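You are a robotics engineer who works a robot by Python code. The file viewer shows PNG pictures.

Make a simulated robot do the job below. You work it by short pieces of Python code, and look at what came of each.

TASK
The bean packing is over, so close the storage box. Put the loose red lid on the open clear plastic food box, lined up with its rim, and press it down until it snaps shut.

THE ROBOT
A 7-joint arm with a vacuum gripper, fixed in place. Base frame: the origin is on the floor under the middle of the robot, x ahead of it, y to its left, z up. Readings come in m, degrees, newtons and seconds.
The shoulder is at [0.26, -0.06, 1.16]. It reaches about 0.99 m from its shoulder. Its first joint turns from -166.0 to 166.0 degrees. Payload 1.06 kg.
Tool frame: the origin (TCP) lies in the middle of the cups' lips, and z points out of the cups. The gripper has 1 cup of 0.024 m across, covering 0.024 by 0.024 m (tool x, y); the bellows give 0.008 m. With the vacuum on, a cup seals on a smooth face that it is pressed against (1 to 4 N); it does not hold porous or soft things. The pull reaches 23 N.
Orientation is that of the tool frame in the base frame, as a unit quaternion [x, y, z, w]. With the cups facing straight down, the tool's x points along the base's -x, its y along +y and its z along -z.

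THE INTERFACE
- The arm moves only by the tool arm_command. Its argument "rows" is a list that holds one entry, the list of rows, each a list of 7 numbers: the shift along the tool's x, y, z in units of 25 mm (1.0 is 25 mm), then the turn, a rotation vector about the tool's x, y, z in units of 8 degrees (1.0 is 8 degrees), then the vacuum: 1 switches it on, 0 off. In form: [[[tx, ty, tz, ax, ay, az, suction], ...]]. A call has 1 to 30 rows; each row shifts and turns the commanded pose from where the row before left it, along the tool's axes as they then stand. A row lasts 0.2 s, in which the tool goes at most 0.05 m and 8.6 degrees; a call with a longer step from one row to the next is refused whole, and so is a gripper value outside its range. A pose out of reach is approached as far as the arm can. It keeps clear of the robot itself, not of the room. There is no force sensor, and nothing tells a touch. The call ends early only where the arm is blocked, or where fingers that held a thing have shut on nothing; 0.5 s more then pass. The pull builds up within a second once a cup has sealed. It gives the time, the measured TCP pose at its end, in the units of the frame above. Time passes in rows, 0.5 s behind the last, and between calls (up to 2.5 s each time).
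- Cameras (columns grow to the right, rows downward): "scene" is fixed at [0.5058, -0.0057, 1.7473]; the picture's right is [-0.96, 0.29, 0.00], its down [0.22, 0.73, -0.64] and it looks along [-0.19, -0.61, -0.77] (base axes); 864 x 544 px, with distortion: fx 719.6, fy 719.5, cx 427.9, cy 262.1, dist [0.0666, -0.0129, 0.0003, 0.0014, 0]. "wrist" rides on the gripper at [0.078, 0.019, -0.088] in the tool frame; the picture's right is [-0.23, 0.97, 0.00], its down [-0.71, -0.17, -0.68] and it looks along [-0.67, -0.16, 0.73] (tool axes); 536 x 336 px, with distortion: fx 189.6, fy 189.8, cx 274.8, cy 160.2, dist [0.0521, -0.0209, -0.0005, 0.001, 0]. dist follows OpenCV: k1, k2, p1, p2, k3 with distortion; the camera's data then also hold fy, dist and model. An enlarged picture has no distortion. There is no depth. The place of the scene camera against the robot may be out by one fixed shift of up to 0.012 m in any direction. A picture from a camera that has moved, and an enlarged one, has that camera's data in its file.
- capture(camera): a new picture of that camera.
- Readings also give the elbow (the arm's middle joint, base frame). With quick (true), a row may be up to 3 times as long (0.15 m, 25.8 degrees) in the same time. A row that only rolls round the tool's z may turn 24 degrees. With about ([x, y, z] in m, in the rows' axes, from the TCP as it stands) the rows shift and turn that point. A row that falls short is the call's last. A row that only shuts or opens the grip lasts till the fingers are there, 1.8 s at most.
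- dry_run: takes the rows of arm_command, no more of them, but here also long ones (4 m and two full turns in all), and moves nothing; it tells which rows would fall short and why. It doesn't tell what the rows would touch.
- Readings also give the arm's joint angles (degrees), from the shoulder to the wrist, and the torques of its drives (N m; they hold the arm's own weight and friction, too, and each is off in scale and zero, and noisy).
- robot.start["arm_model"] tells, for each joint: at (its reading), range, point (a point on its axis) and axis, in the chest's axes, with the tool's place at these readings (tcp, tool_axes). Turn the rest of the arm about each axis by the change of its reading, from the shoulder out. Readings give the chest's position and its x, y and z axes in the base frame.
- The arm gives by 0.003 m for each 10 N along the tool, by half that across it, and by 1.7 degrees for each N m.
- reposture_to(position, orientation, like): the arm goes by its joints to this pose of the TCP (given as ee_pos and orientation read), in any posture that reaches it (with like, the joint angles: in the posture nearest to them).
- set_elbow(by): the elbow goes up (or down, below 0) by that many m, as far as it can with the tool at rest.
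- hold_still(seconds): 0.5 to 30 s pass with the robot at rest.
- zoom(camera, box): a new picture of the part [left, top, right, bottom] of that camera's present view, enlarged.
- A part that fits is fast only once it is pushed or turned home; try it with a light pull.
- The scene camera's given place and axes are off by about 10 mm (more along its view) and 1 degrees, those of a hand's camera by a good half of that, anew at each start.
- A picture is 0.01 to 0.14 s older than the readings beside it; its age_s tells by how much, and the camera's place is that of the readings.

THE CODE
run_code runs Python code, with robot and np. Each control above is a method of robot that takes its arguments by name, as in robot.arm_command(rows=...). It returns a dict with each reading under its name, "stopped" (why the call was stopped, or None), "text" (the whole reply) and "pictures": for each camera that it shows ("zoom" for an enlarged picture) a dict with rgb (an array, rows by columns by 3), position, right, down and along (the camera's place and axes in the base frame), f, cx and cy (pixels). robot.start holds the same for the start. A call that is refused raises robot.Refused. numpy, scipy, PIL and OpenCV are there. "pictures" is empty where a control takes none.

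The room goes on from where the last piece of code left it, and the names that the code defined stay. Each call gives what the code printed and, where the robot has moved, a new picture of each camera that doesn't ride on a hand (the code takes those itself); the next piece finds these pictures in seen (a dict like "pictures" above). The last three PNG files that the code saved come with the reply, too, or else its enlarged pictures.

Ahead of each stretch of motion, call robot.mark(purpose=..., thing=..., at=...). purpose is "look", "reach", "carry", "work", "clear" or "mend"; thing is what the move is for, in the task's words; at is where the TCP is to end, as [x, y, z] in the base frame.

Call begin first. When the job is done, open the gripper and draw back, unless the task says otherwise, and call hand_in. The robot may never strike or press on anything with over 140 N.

Request:
begin()

```text
The code runs in /workdir/runs/start0.
t: 0.0
ee_pos: [-0.0974, -0.4888, 1.1209]
orientation: [0.0, 1.0, 0.001, 0.0]
joint angles: [125.4, 28.6, 3.3, 97.5, -2.0, 53.9, -121.4]
joint torques: [0.4, -23.08, -0.78, -7.94, -0.95, -0.2, -0.23]
elbow: [0.1302, -0.2512, 1.5037]
chest position: [0.2621, -0.0017, 1.1599]
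chest axes: [[1.0, 0.0002, -0.0004], [-0.0002, 1.0, 0.001], [0.0004, -0.001, 1.0]]
at 0 s; pictures: scene
```

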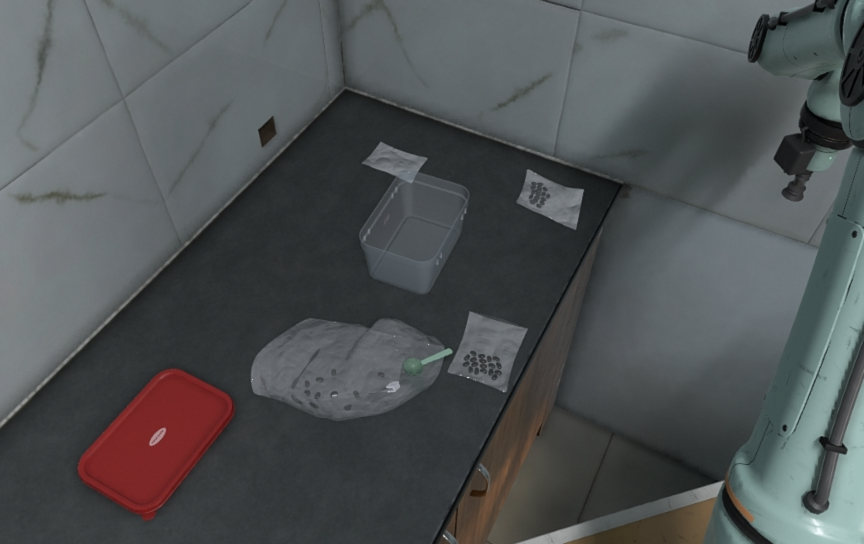

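```python
import numpy as np, cv2
from PIL import Image
print(robot.start.keys())
print(robot.start['arm_model'])
sc=robot.start['pictures']['scene']
print({k:v for k,v in sc.items() if k!='rgb'})
z1=robot.zoom(camera='scene',box=[340,160,490,310])['pictures']['zoom']
z2=robot.zoom(camera='scene',box=[65,355,245,535])['pictures']['zoom']
w=robot.capture(camera='wrist')
print(w['text'])
w0=w['pictures']['wrist']
for n,p in (('z1',z1),('z2',z2),('w0',w0)):
    Image.fromarray(p['rgb']).save(n+'.png'); print(n,p['rgb'].shape,{k:v for k,v in p.items() if k!='rgb'})
```

```text
dict_keys(['stopped', 'text', 't', 'ee_pos', 'orientation', 'joint angles', 'joint torques', 'elbow', 'chest position', 'chest axes', 'pictures', 'arm_model'])
{'at': [125.4, 28.65, 3.29, 97.48, -1.95, 53.93, -121.37], 'range': [[-164.0, 164.0], [-84.0, 118.0], [-147.0, 147.0], [2.0, 147.0], [-164.0, 164.0], [-115.0, 115.0], [-172.0, 172.0]], 'point': [[-0.0005, -0.0589, -0.1495], [-0.0005, -0.0588, 0.0005], [-0.035, -0.1071, 0.1094], [-0.1337, -0.2495, 0.3445], [-0.1963, -0.3497, 0.3075], [-0.3592, -0.4865, 0.1607], [-0.3592, -0.4866, 0.0907]], 'axis': [[0.0004, -0.001, -1.0], [0.8152, -0.5792, 0.001], [-0.2781, -0.3899, 0.8779], [0.843, -0.5372, 0.0285], [-0.4203, -0.6908, -0.5883], [0.8539, -0.5204, 0.0009], [0.0004, -0.001, -1.0]], 'slides': [False, False, False, False, False, False, False], 'tcp': [-0.3591, -0.4867, -0.0373], 'tool_axes': [[-1.0, -0.0002, -0.0004], [-0.0002, 1.0, -0.001], [0.0004, -0.001, -1.0]]}
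{'position': array([ 0.5058, -0.0057,  1.7473]), 'right': array([-0.9567,  0.2911,  0.    ]), 'down': array([ 0.2232,  0.7335, -0.642 ]), 'along': array([-0.1869, -0.6142, -0.7667]), 'f': 719.6, 'cx': 427.9, 'cy': 262.1, 'fy': 719.5, 'dist': array([ 0.0666, -0.0129,  0.0003,  0.0014,  0.    ]), 'model': 'radial', 'age_s': 0.072}
taken
z1 (544, 864, 3) {'position': array([ 0.5058, -0.0057,  1.7473]), 'right': array([-0.9567,  0.2911,  0.    ]), 'down': array([ 0.2232,  0.7335, -0.642 ]), 'along': array([-0.1869, -0.6142, -0.7667]), 'f': 2611.4, 'cx': 478.6, 'cy': 370.1, 'age_s': 0.072}
z2 (544, 864, 3) {'position': array([ 0.5058, -0.0057,  1.7473]), 'right': array([-0.9567,  0.2911,  0.    ]), 'down': array([ 0.2232,  0.7335, -0.642 ]), 'along': array([-0.1869, -0.6142, -0.7667]), 'f': 2198.6, 'cx': 1254.6, 'cy': -279.5, 'age_s': 0.072}
w0 (336, 536, 3) {'position': array([-0.1746, -0.4702,  1.2093]), 'right': array([2.339e-01, 9.723e-01, 8.000e-04]), 'down': array([ 0.7094, -0.1712,  0.6837]), 'along': array([ 0.6648, -0.1593, -0.7298]), 'f': 189.6, 'cx': 274.8, 'cy': 160.2, 'fy': 189.8, 'dist': array([ 0.0521, -0.0209, -0.0005,  0.001 ,  0.    ]), 'model': 'radial', 'age_s': 0.032}
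at 0 s; pictures: z1.png, z2.png, w0.png
```

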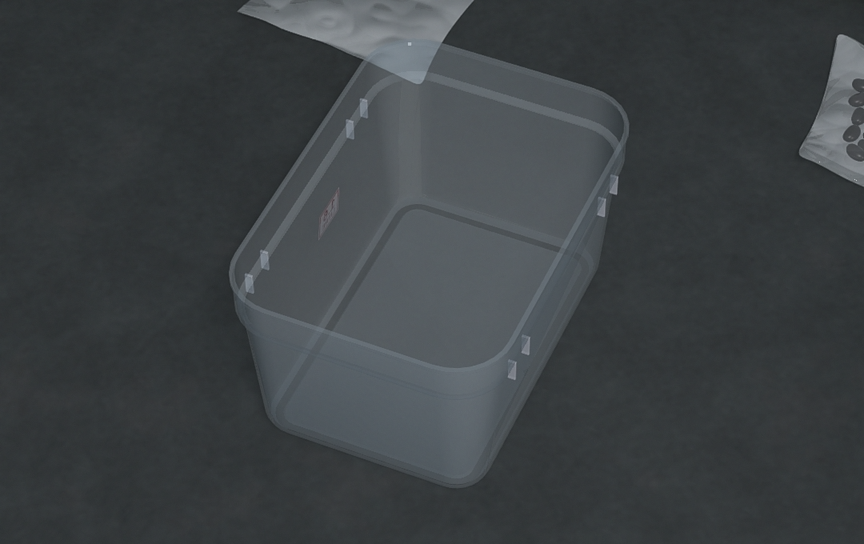

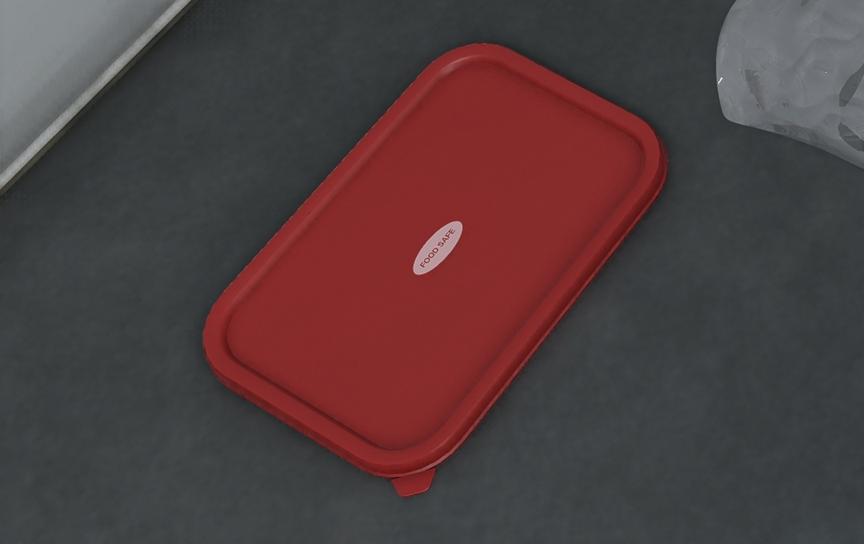

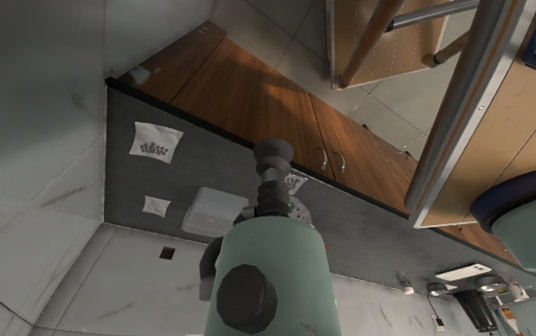

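```python
wz1=robot.zoom(camera='wrist',box=[170,175,265,245])['pictures']['zoom']
wz2=robot.zoom(camera='wrist',box=[90,65,250,235])['pictures']['zoom']
z3=robot.zoom(camera='scene',box=[330,70,650,270])['pictures']['zoom']
for n,p in (('wz1',wz1),('wz2',wz2),('z3',z3)):
    Image.fromarray(p['rgb']).save(n+'.png'); print(n,p['rgb'].shape,{k:v for k,v in p.items() if k!='rgb'})
```

```text
wz1 (332, 536, 3) {'position': array([-0.1746, -0.4702,  1.2093]), 'right': array([2.339e-01, 9.723e-01, 8.000e-04]), 'down': array([ 0.7094, -0.1712,  0.6837]), 'along': array([ 0.6648, -0.1593, -0.7298]), 'f': 907.5, 'cx': 539.2, 'cy': -70.3, 'age_s': 0.032}
wz2 (332, 536, 3) {'position': array([-0.1746, -0.4702,  1.2093]), 'right': array([2.339e-01, 9.723e-01, 8.000e-04]), 'down': array([ 0.7094, -0.1712,  0.6837]), 'along': array([ 0.6648, -0.1593, -0.7298]), 'f': 374.3, 'cx': 469.8, 'cy': 185.3, 'age_s': 0.032}
z3 (544, 864, 3) {'position': array([ 0.5058, -0.0057,  1.7473]), 'right': array([-0.9567,  0.2911,  0.    ]), 'down': array([ 0.2232,  0.7335, -0.642 ]), 'along': array([-0.1869, -0.6142, -0.7667]), 'f': 1953.3, 'cx': 265.4, 'cy': 520.6, 'age_s': 0.072}
at 0 s; pictures: wz1.png, wz2.png, z3.png
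```

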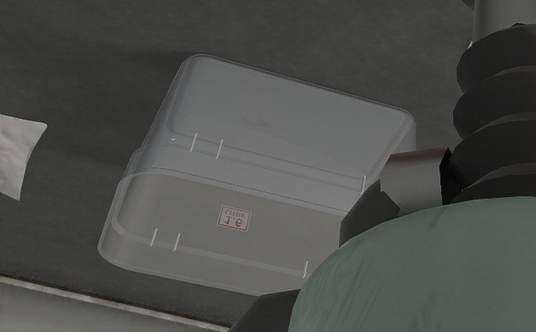

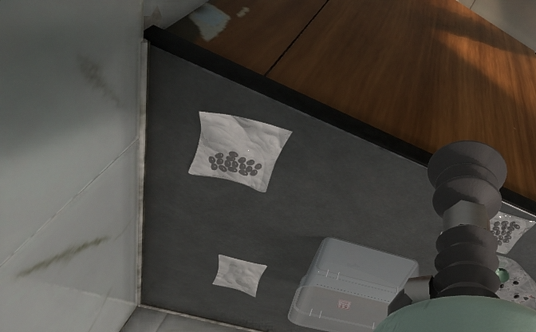

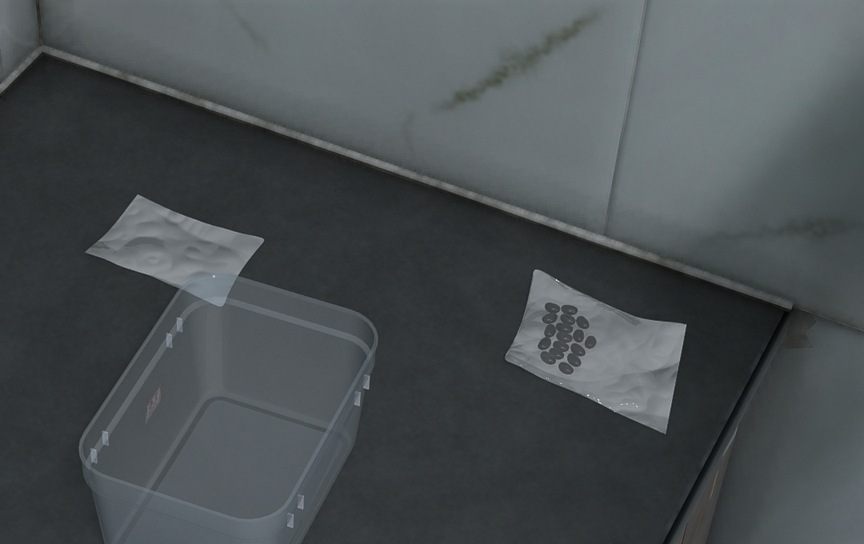

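```python
def ray(p,u,v):
    if 'dist' in p and p.get('dist') is not None:
        K=np.array([[p['f'],0,p['cx']],[0,p.get('fy',p['f']),p['cy']],[0,0,1]])
        x,y=cv2.undistortPoints(np.array([[[u,v]]],float),K,np.array(p['dist']))[0,0]
    else:
        x=(u-p['cx'])/p['f'];y=(v-p['cy'])/p['f']
    d=np.array(p['along'])+x*np.array(p['right'])+y*np.array(p['down'])
    return np.array(p['position']),d/np.linalg.norm(d)
def onz(p,u,v,z):
    o,d=ray(p,u,v); return o+d*(z-o[2])/d[2]
def tri(*obs):
    A=np.zeros((3,3));b=np.zeros(3);R=[]
    for p,u,v in obs:
        o,d=ray(p,u,v);M=np.eye(3)-np.outer(d,d);A+=M;b+=M@o;R.append((o,M))
    X=np.linalg.solve(A,b)
    return X,[np.linalg.norm(M@(X-o)) for o,M in R]
def proj(p,X):
    X=np.atleast_2d(X)-np.array(p['position'])
    z=X@np.array(p['along']);x=X@np.array(p['right'])/z;y=X@np.array(p['down'])/z
    if 'dist' in p:
        k1,k2,p1,p2,k3=p['dist'];r=x*x+y*y;s=1+k1*r+k2*r*r
        x,y=x*s+2*p1*x*y+p2*(r+2*x*x),y*s+p1*(r+2*y*y)+2*p2*x*y
    return np.c_[p['cx']+p['f']*x,p['cy']+p.get('fy',p['f'])*y]
np.set_printoptions(precision=4,suppress=True)
pairs={'bagA1':((686,324),(199,111)),'bagA2':((667,432),(293,131)),'bagA3':((505,359),(266,192)),'bagA4':((535,270),(188,174)),
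'bagB1':((263,239),(219,255)),'bagB2':((223,305),(267,266)),'bagB3':((86,252),(255,297)),'bagB4':((138,195),(212,284)),
'corner':((44,53),(141,304))}
for k,(a,b) in pairs.items(): print(k,*tri((z3,*a),(wz2,*b)))
pr={'r1':((614,184),(194,142)),'r2':((602,207),(220,149)),'r3':((526,345),(364,184)),'l1':((364,108),(154,237)),'l2':((350,129),(177,242)),'l3':((265,260),(306,269)),'lab':((329,213),(234,217))}
for k,(a,b) in pr.items(): print(k,*tri((z1,*a),(wz1,*b)))
```

```text
bagA1 [-0.0275 -0.8109  0.8484] [np.float64(0.003380234670170274), np.float64(0.0033802346701703547)]
bagA2 [ 0.0231 -0.7284  0.8443] [np.float64(0.002551357085023213), np.float64(0.002551357085023305)]
bagA3 [ 0.0993 -0.8126  0.8503] [np.float64(0.002536008405192655), np.float64(0.0025360084051927203)]
bagA4 [ 0.0478 -0.888   0.8496] [np.float64(0.004268830068151433), np.float64(0.004268830068151464)]
bagB1 [ 0.2122 -0.9766  0.843 ] [np.float64(0.003240830657103732), np.float64(0.0032408306571039625)]
bagB2 [ 0.2573 -0.9202  0.8435] [np.float64(0.00239178316608098), np.float64(0.0023917831660808086)]
bagB3 [ 0.333  -0.9934  0.8477] [np.float64(0.002760836645478275), np.float64(0.0027608366454782607)]
bagB4 [ 0.2829 -1.0463  0.843 ] [np.float64(0.0033170444648992006), np.float64(0.0033170444648990835)]
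corner [ 0.3101 -1.2235  0.8437] [np.float64(0.0030460921614824917), np.float64(0.0030460921614826157)]
r1 [ 0.2121 -0.7651  0.9105] [np.float64(0.0024476212823337368), np.float64(0.0024476212823339506)]
r2 [ 0.2218 -0.7535  0.9106] [np.float64(0.002673905930888399), np.float64(0.002673905930888553)]
r3 [ 0.2782 -0.6869  0.9099] [np.float64(0.002351527572781321), np.float64(0.0023515275727814164)]
l1 [ 0.3058 -0.8439  0.9105] [np.float64(0.002404417407501338), np.float64(0.0024044174075013567)]
l2 [ 0.3155 -0.8327  0.9104] [np.float64(0.0023696093907034834), np.float64(0.0023696093907038603)]
l3 [ 0.3718 -0.7658  0.9099] [np.float64(0.002091266913896048), np.float64(0.0020912669138960322)]
lab [ 0.3333 -0.8071  0.8861] [np.float64(0.0022018521718366814), np.float64(0.002201852171836525)]
at 0 s; pictures: none, as the robot has not moved
```

```python
def ortho(p,c,z,half=0.14,res=0.0004,ang=0):
    n=int(2*half/res);g=(np.arange(n)-n/2)*res
    a,b=np.meshgrid(g,-g)
    ca,sa=np.cos(np.radians(ang)),np.sin(np.radians(ang))
    X=np.c_[c[0]+a.ravel()*ca-b.ravel()*sa,c[1]+a.ravel()*sa+b.ravel()*ca,np.full(n*n,z)]
    uv=proj(p,X).reshape(n,n,2).astype(np.float32)
    return cv2.remap(p['rgb'],uv[...,0],uv[...,1],cv2.INTER_CUBIC)
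lc=onz(z2,438,248,0.848);print(lc)
Image.fromarray(ortho(z2,lc,0.853)).save('o1.png')
Image.fromarray(np.clip(ortho(z1,[0.297,-0.76],0.922).astype(int)*2,0,255).astype(np.uint8)).save('o2.png')
```

```text
[ 0.7226 -0.5393  0.848 ]
at 0 s; pictures: o1.png, o2.png
```

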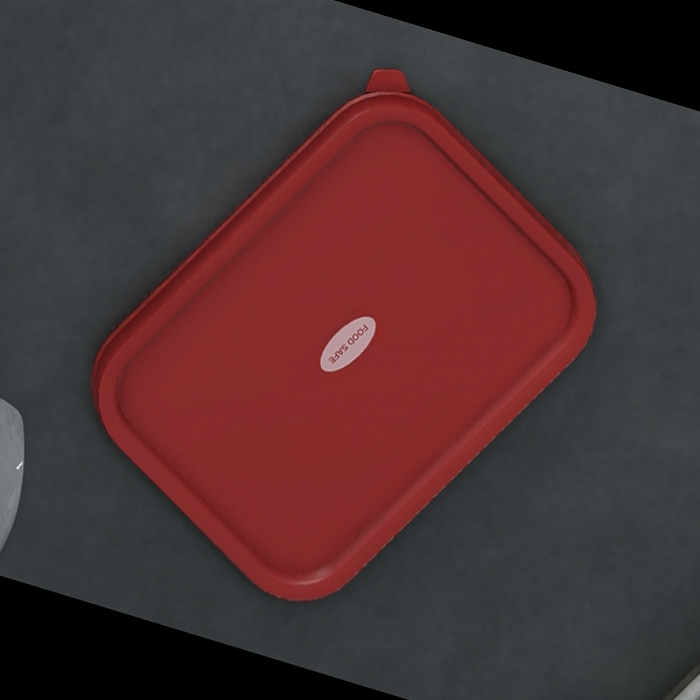

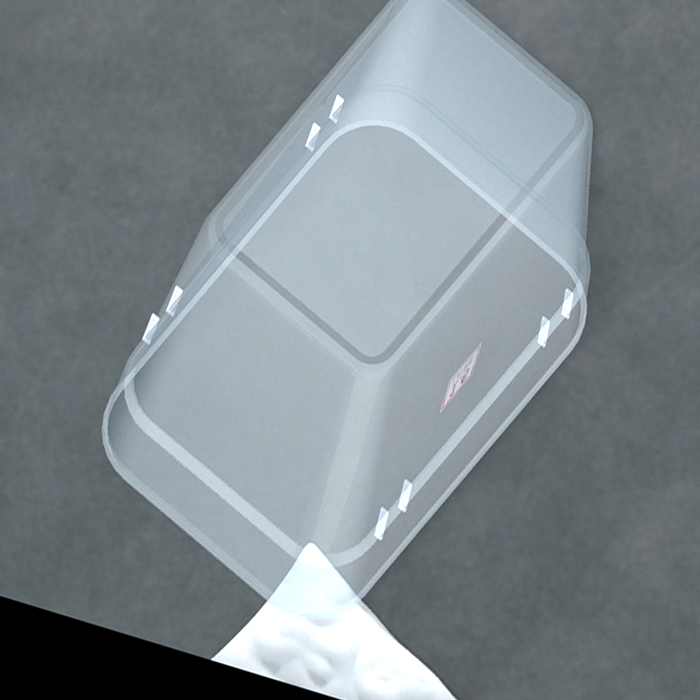

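```python
from scipy.spatial.transform import Rotation as Rot
def mosaic(cam,zoomf,region=None):
    r=robot.capture(camera=cam); base=r['pictures'][cam]
    H,W=base['rgb'].shape[:2]
    l,t,rr,b=region or (0,0,W,H)
    F=base['f']*zoomf
    Wm,Hm=int((rr-l)*zoomf),int((b-t)*zoomf)
    cx=(base['cx']-l)*zoomf; cy=(base['cy']-t)*zoomf
    acc=np.zeros((Hm,Wm,3),np.float32);wt=np.zeros((Hm,Wm),np.float32)
    tw,th=W/zoomf,H/zoomf
    nx=max(1,int(np.ceil(((rr-l)-tw)/(tw*0.88)))+1);ny=max(1,int(np.ceil(((b-t)-th)/(th*0.88)))+1)
    for x0 in np.linspace(l,max(l,rr-tw),nx):
        for y0 in np.linspace(t,max(t,b-th),ny):
            z=robot.zoom(camera=cam,box=[int(x0),int(y0),min(W,int(x0+tw)),min(H,int(y0+th))])['pictures']['zoom']
            s=F/z['f'];M=np.array([[s,0,cx-s*z['cx']],[0,s,cy-s*z['cy']]])
            h,w_=z['rgb'].shape[:2]
            m=np.minimum.outer(np.minimum(np.arange(h),np.arange(h)[::-1]),np.minimum(np.arange(w_),np.arange(w_)[::-1])).astype(np.float32)
            m=np.clip((m-2)/15,0,1)
            mm=cv2.warpAffine(m,M,(Wm,Hm))
            acc+=cv2.warpAffine(z['rgb'].astype(np.float32),M,(Wm,Hm),flags=cv2.INTER_CUBIC)*mm[...,None];wt+=mm
    out={k:np.array(base[k]) for k in ('position','right','down','along')}
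    out.update(f=F,cx=cx,cy=cy,rgb=np.clip(acc/np.maximum(wt,1e-6)[...,None],0,255).astype(np.uint8))
    return out
import time
t0=time.time()
S0=mosaic('scene',4)
print(time.time()-t0)
W0=mosaic('wrist',6,(90,60,360,280))
print(time.time()-t0)
def save(im,n,g=1.0): Image.fromarray(np.clip(im.astype(float)*g,0,255).astype(np.uint8)).save(n)
save(W0['rgb'],'W0.png',1.4)
save(S0['rgb'][400:900,3000:3456],'a.png',1.6)
print(proj(S0,robot.start['ee_pos'])-[3000,400], proj(W0,robot.start['ee_pos']))
print(robot.capture(camera='wrist').keys())
```

```text
51.54348158836365
68.42470240592957
[[123.5971 367.4594]] [[1107.8576  577.3651]]
dict_keys(['stopped', 'text', 'taken', 'pictures'])
at 0 s; pictures: W0.png, a.png
```

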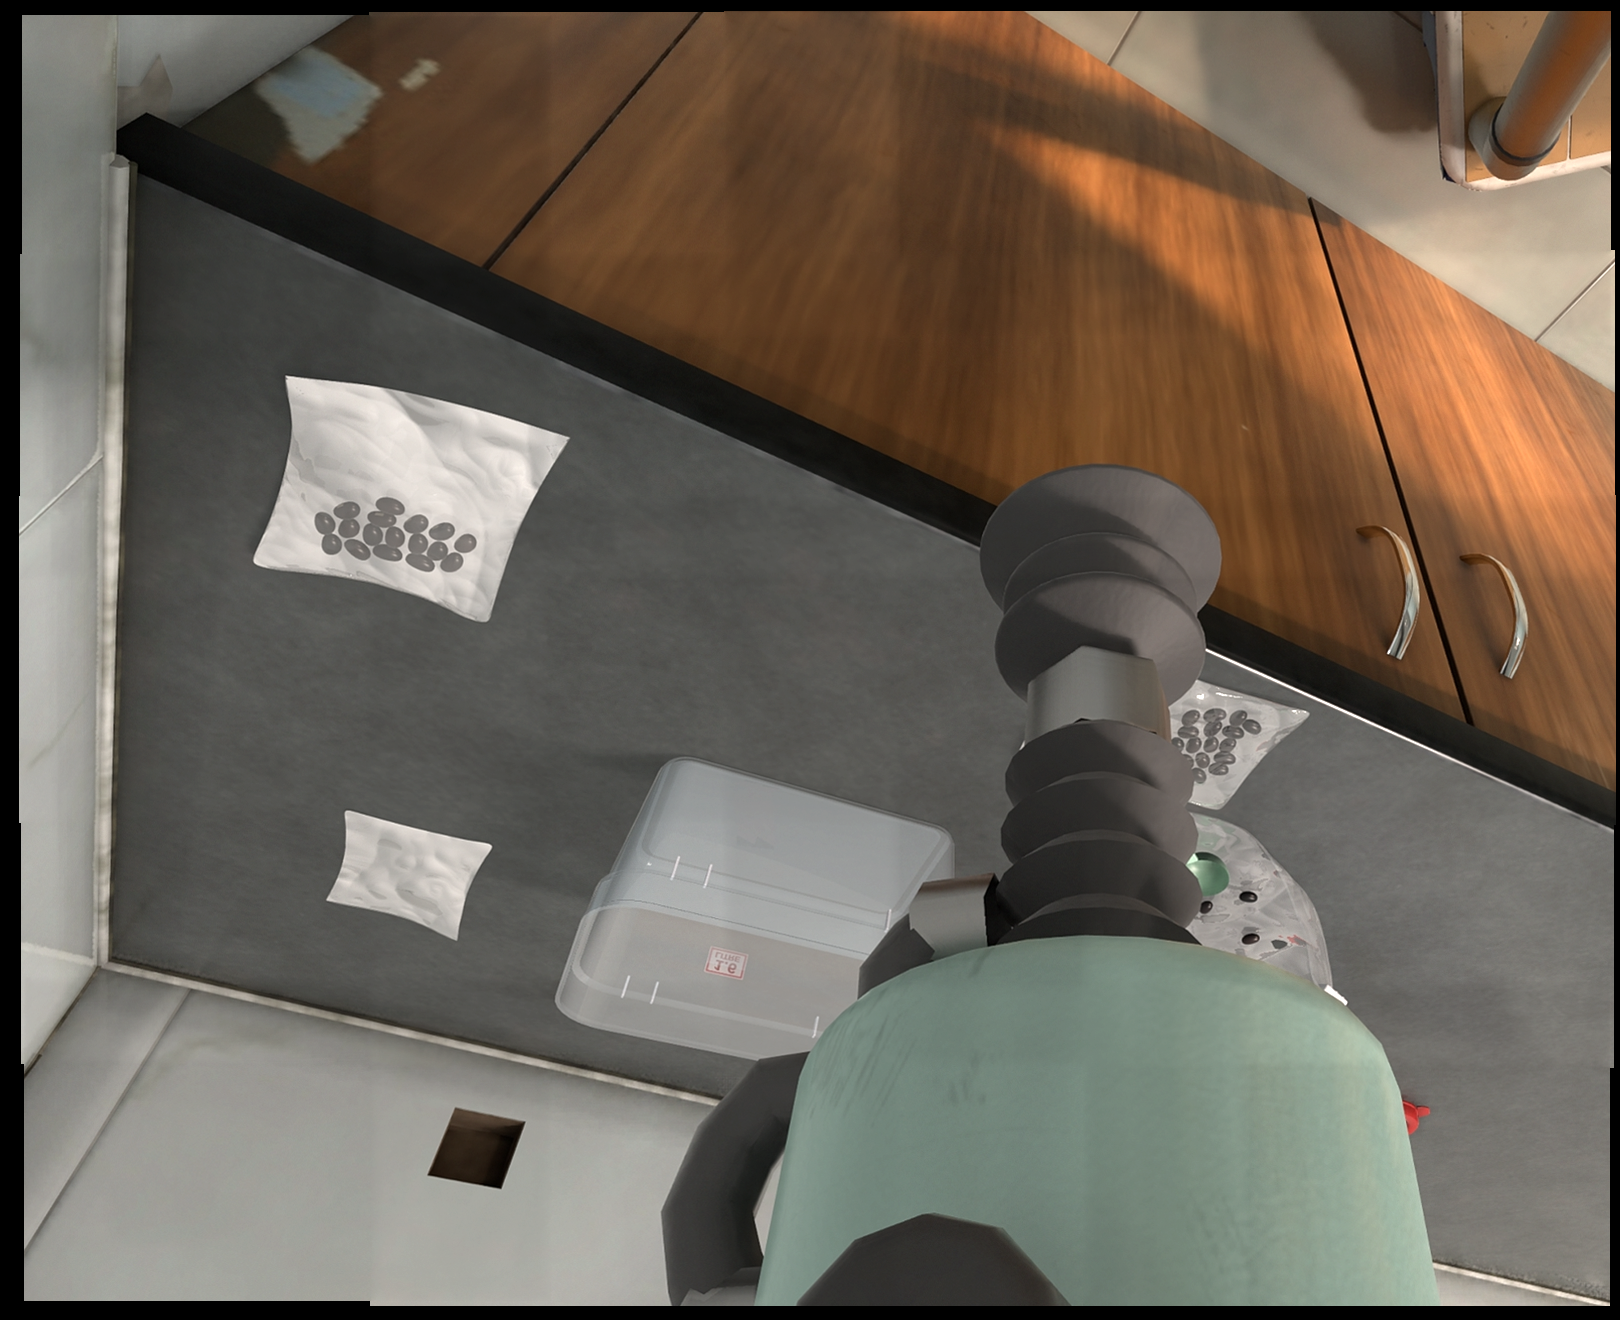

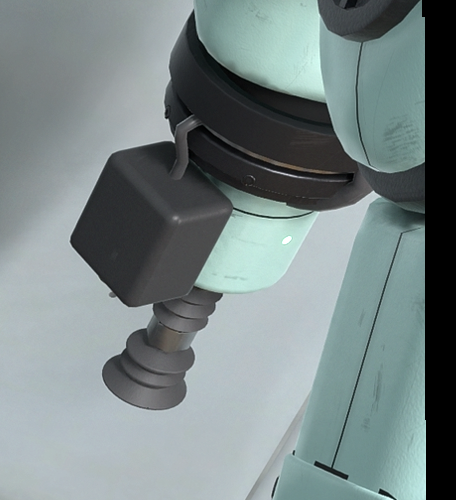

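```python
Rdown=Rot.from_quat([0,1,0,0])
def Ryaw(d): return Rot.from_euler('z',d,degrees=True)*Rdown
def mkrows(p0,R0,poses,vac):
    rows=[];p=np.array(p0,float);R=R0
    for i,(q,Q) in enumerate(poses):
        t=R.inv().apply(np.array(q)-p)/0.025
        a=np.degrees((R.inv()*Q).as_rotvec())/8
        v=vac[i] if hasattr(vac,'__len__') else vac
        rows.append([float(x) for x in (*t,*a)]+[int(v)]);p=np.array(q,float);R=Q
    return rows
def prof(n,ramp=3):
    v=np.array([min(1,(i+0.6)/ramp,(n-i-0.4)/ramp) for i in range(n)]);return np.cumsum(v)/v.sum()
def bez(P,s):
    P=[np.array(x,float) for x in P]
    tt=np.linspace(0,1,400);Q=[np.tile(x,(400,1)) for x in P]
    while len(Q)>1: Q=[a*(1-tt[:,None])+b*tt[:,None] for a,b in zip(Q[:-1],Q[1:])]
    C=Q[0];L=np.r_[0,np.cumsum(np.linalg.norm(np.diff(C,axis=0),axis=1))]
    return np.array([np.interp(s*L[-1],L,C[:,k]) for k in range(3)]).T
def path(P,R0,R1,n,ramp=3):
    s=prof(n,ramp);pts=bez(P,s);rv=(R0.inv()*R1).as_rotvec()
    return [(q,R0*Rot.from_rotvec(rv*k)) for q,k in zip(pts,s)]
cp=np.array(robot.start['ee_pos']);cR=Rot.from_quat(robot.start['orientation'])
log=[robot.start]
p1=np.array([0.40,-0.525,1.04])
ps=path([cp,p1],cR,Ryaw(-24),14)
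rows=mkrows(cp,cR,ps,0);print(np.abs(np.linalg.norm(np.array(rows)[:,:3],axis=1)).max()*25)
full=mkrows(cp,cR,[(p1,Ryaw(-24)),([0.722,-0.54,0.92],Ryaw(-31.5)),([0.722,-0.54,0.845],Ryaw(-31.5)),([0.70,-0.55,0.98],Ryaw(-31.5)),([0.297,-0.76,0.98],Ryaw(-27)),([0.297,-0.76,0.90],Ryaw(-27))],0)
print(robot.dry_run(rows=[full])['text'])
```

```text
45.11023293481966
every row is in reach
at 0 s; pictures: scene
```

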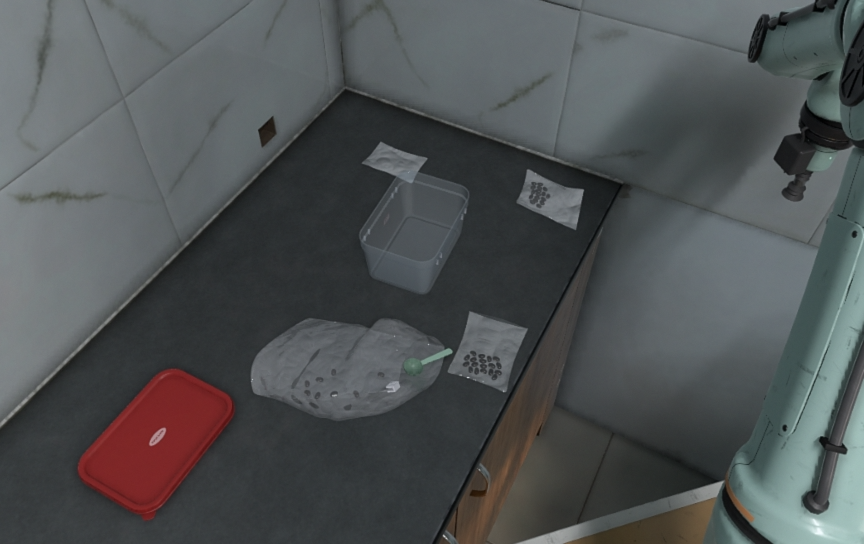

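```python
SB0=mosaic('scene',6,(340,160,490,310))
SL0=mosaic('scene',6,(60,355,250,535))
robot.mark(purpose='reach',thing='red lid',at=[0.722,-0.54,0.848])
r=robot.arm_command(rows=[rows]);log.append(r);print(r['text'])
cp,cR=ps[-1]
r1=r
w1=robot.capture(camera='wrist')['pictures']['wrist']
save(cv2.resize(w1['rgb'],None,fx=2,fy=2),'w1.png',1.3)
```

```text
t: 3.9
ee_pos: [0.3986, -0.5251, 1.0407]
orientation: [0.207, 0.978, 0.001, 0.001]
joint angles: [67.6, 27.3, 2.7, 115.7, -1.8, 37.0, -39.7]
joint torques: [0.59, -21.31, -0.64, -5.88, -0.66, -0.16, -0.26]
elbow: [0.3471, -0.2672, 1.5096]
joints allow a turn about the tool's z of: [270.0, -190.0]
chest position: [0.2626, -0.0017, 1.1597]
chest axes: [[1.0, 0.0, -0.0009], [0.0, 1.0, 0.0011], [0.0009, -0.0011, 1.0]]
at 4 s; pictures: scene, w1.png
```

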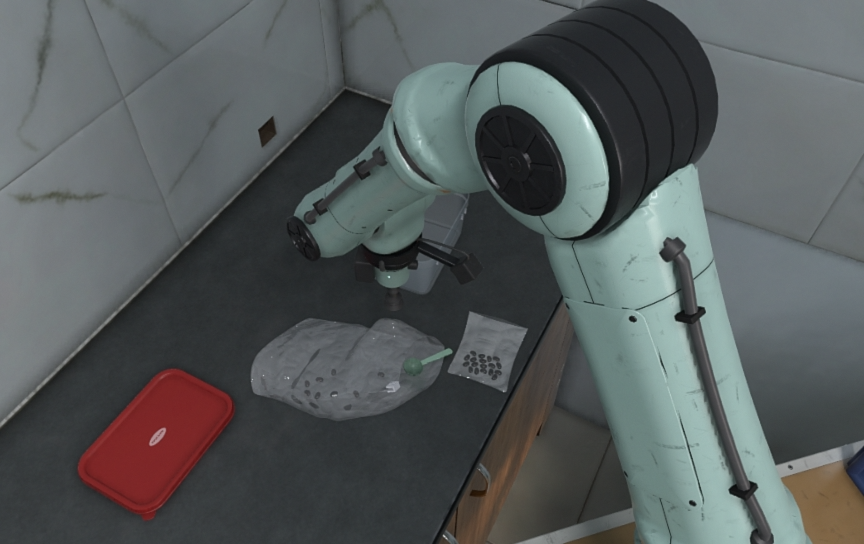

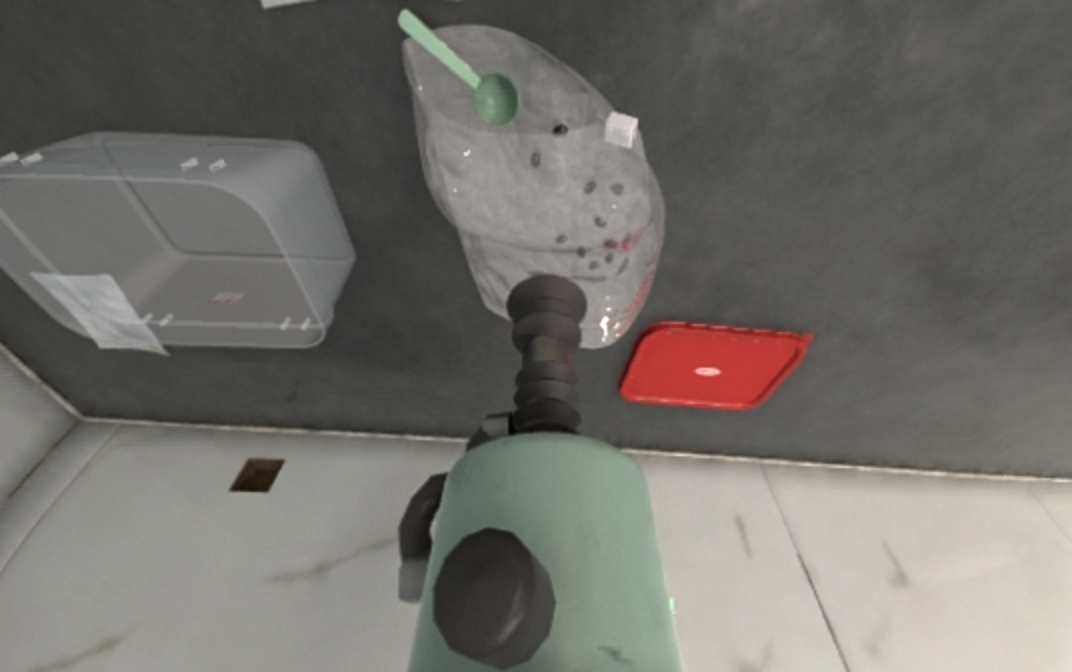

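```python
W1=mosaic('wrist',6,(0,0,420,260))
S1=mosaic('scene',6,(330,240,474,331))
save(W1['rgb'][330:1520,0:1150],'a.png',1.5)
save(W1['rgb'][0:1300,1150:2520],'b.png',1.3)
save(S1['rgb'],'c.png',2)
print(proj(S1,r1['ee_pos']))
```

```text
[[348.976  371.4708]]
at 4 s; pictures: a.png, b.png, c.png
```

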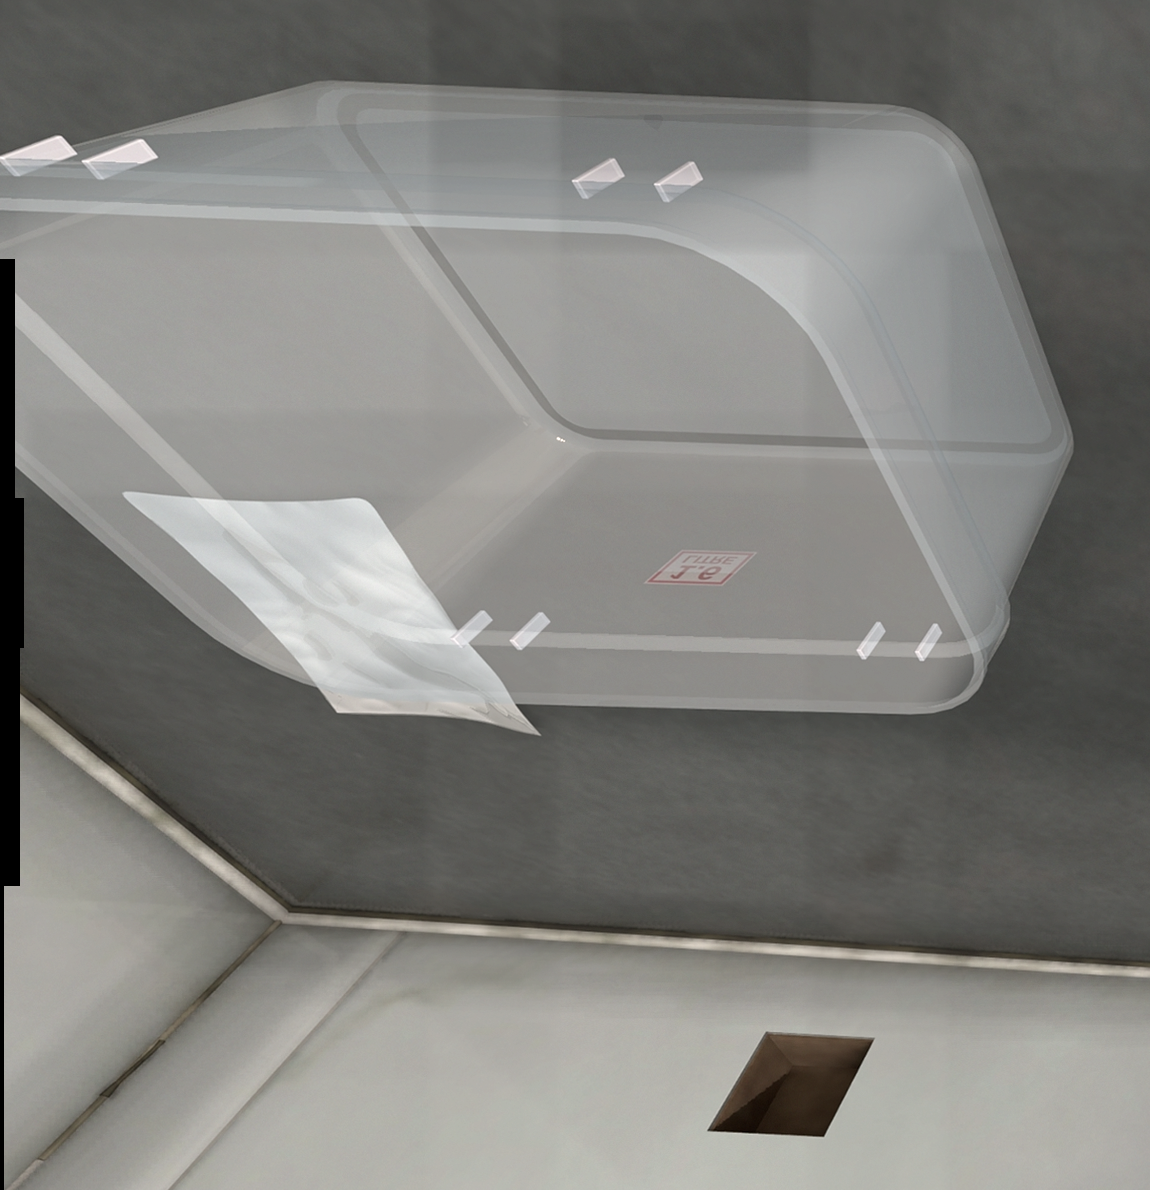

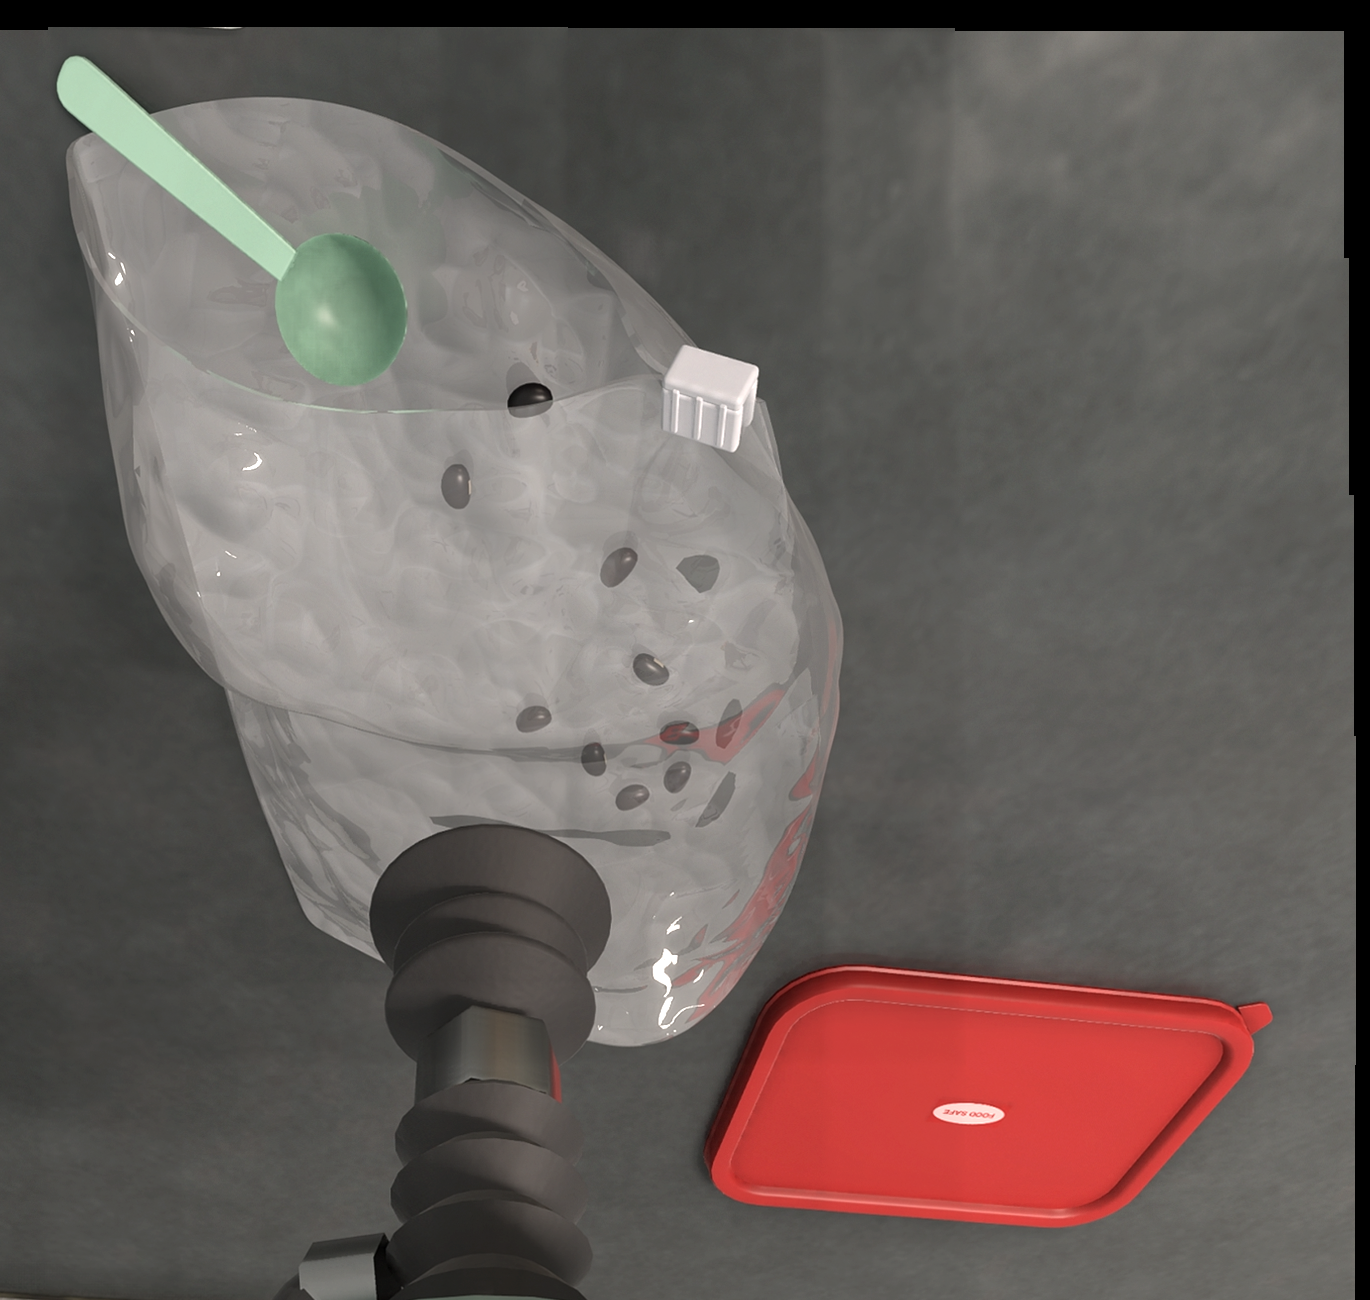

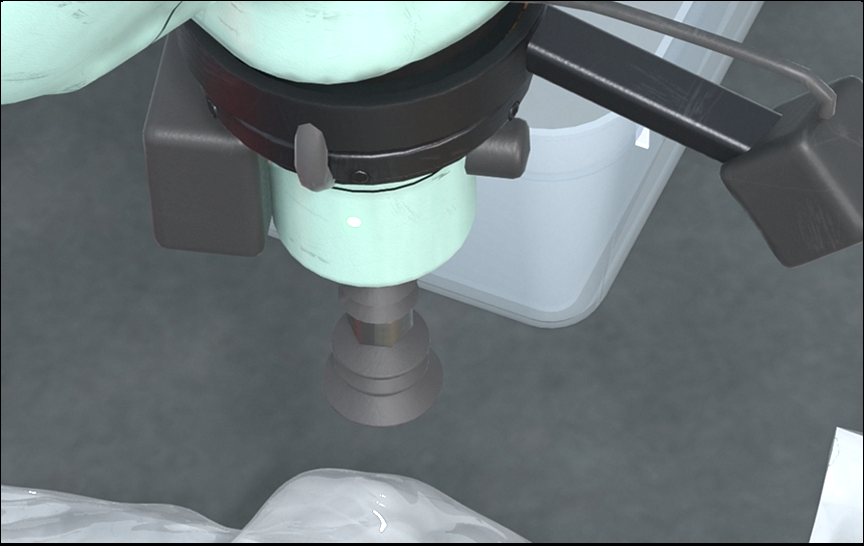

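```python
save(S0['rgb'][320:1000,1000:2400],'a.png',1.8)
save(S0['rgb'][1220:1720,1100:2160],'b.png',1.8)
save(SB0['rgb'],'c.png',2)
```

```text
at 4 s; pictures: a.png, b.png, c.png
```

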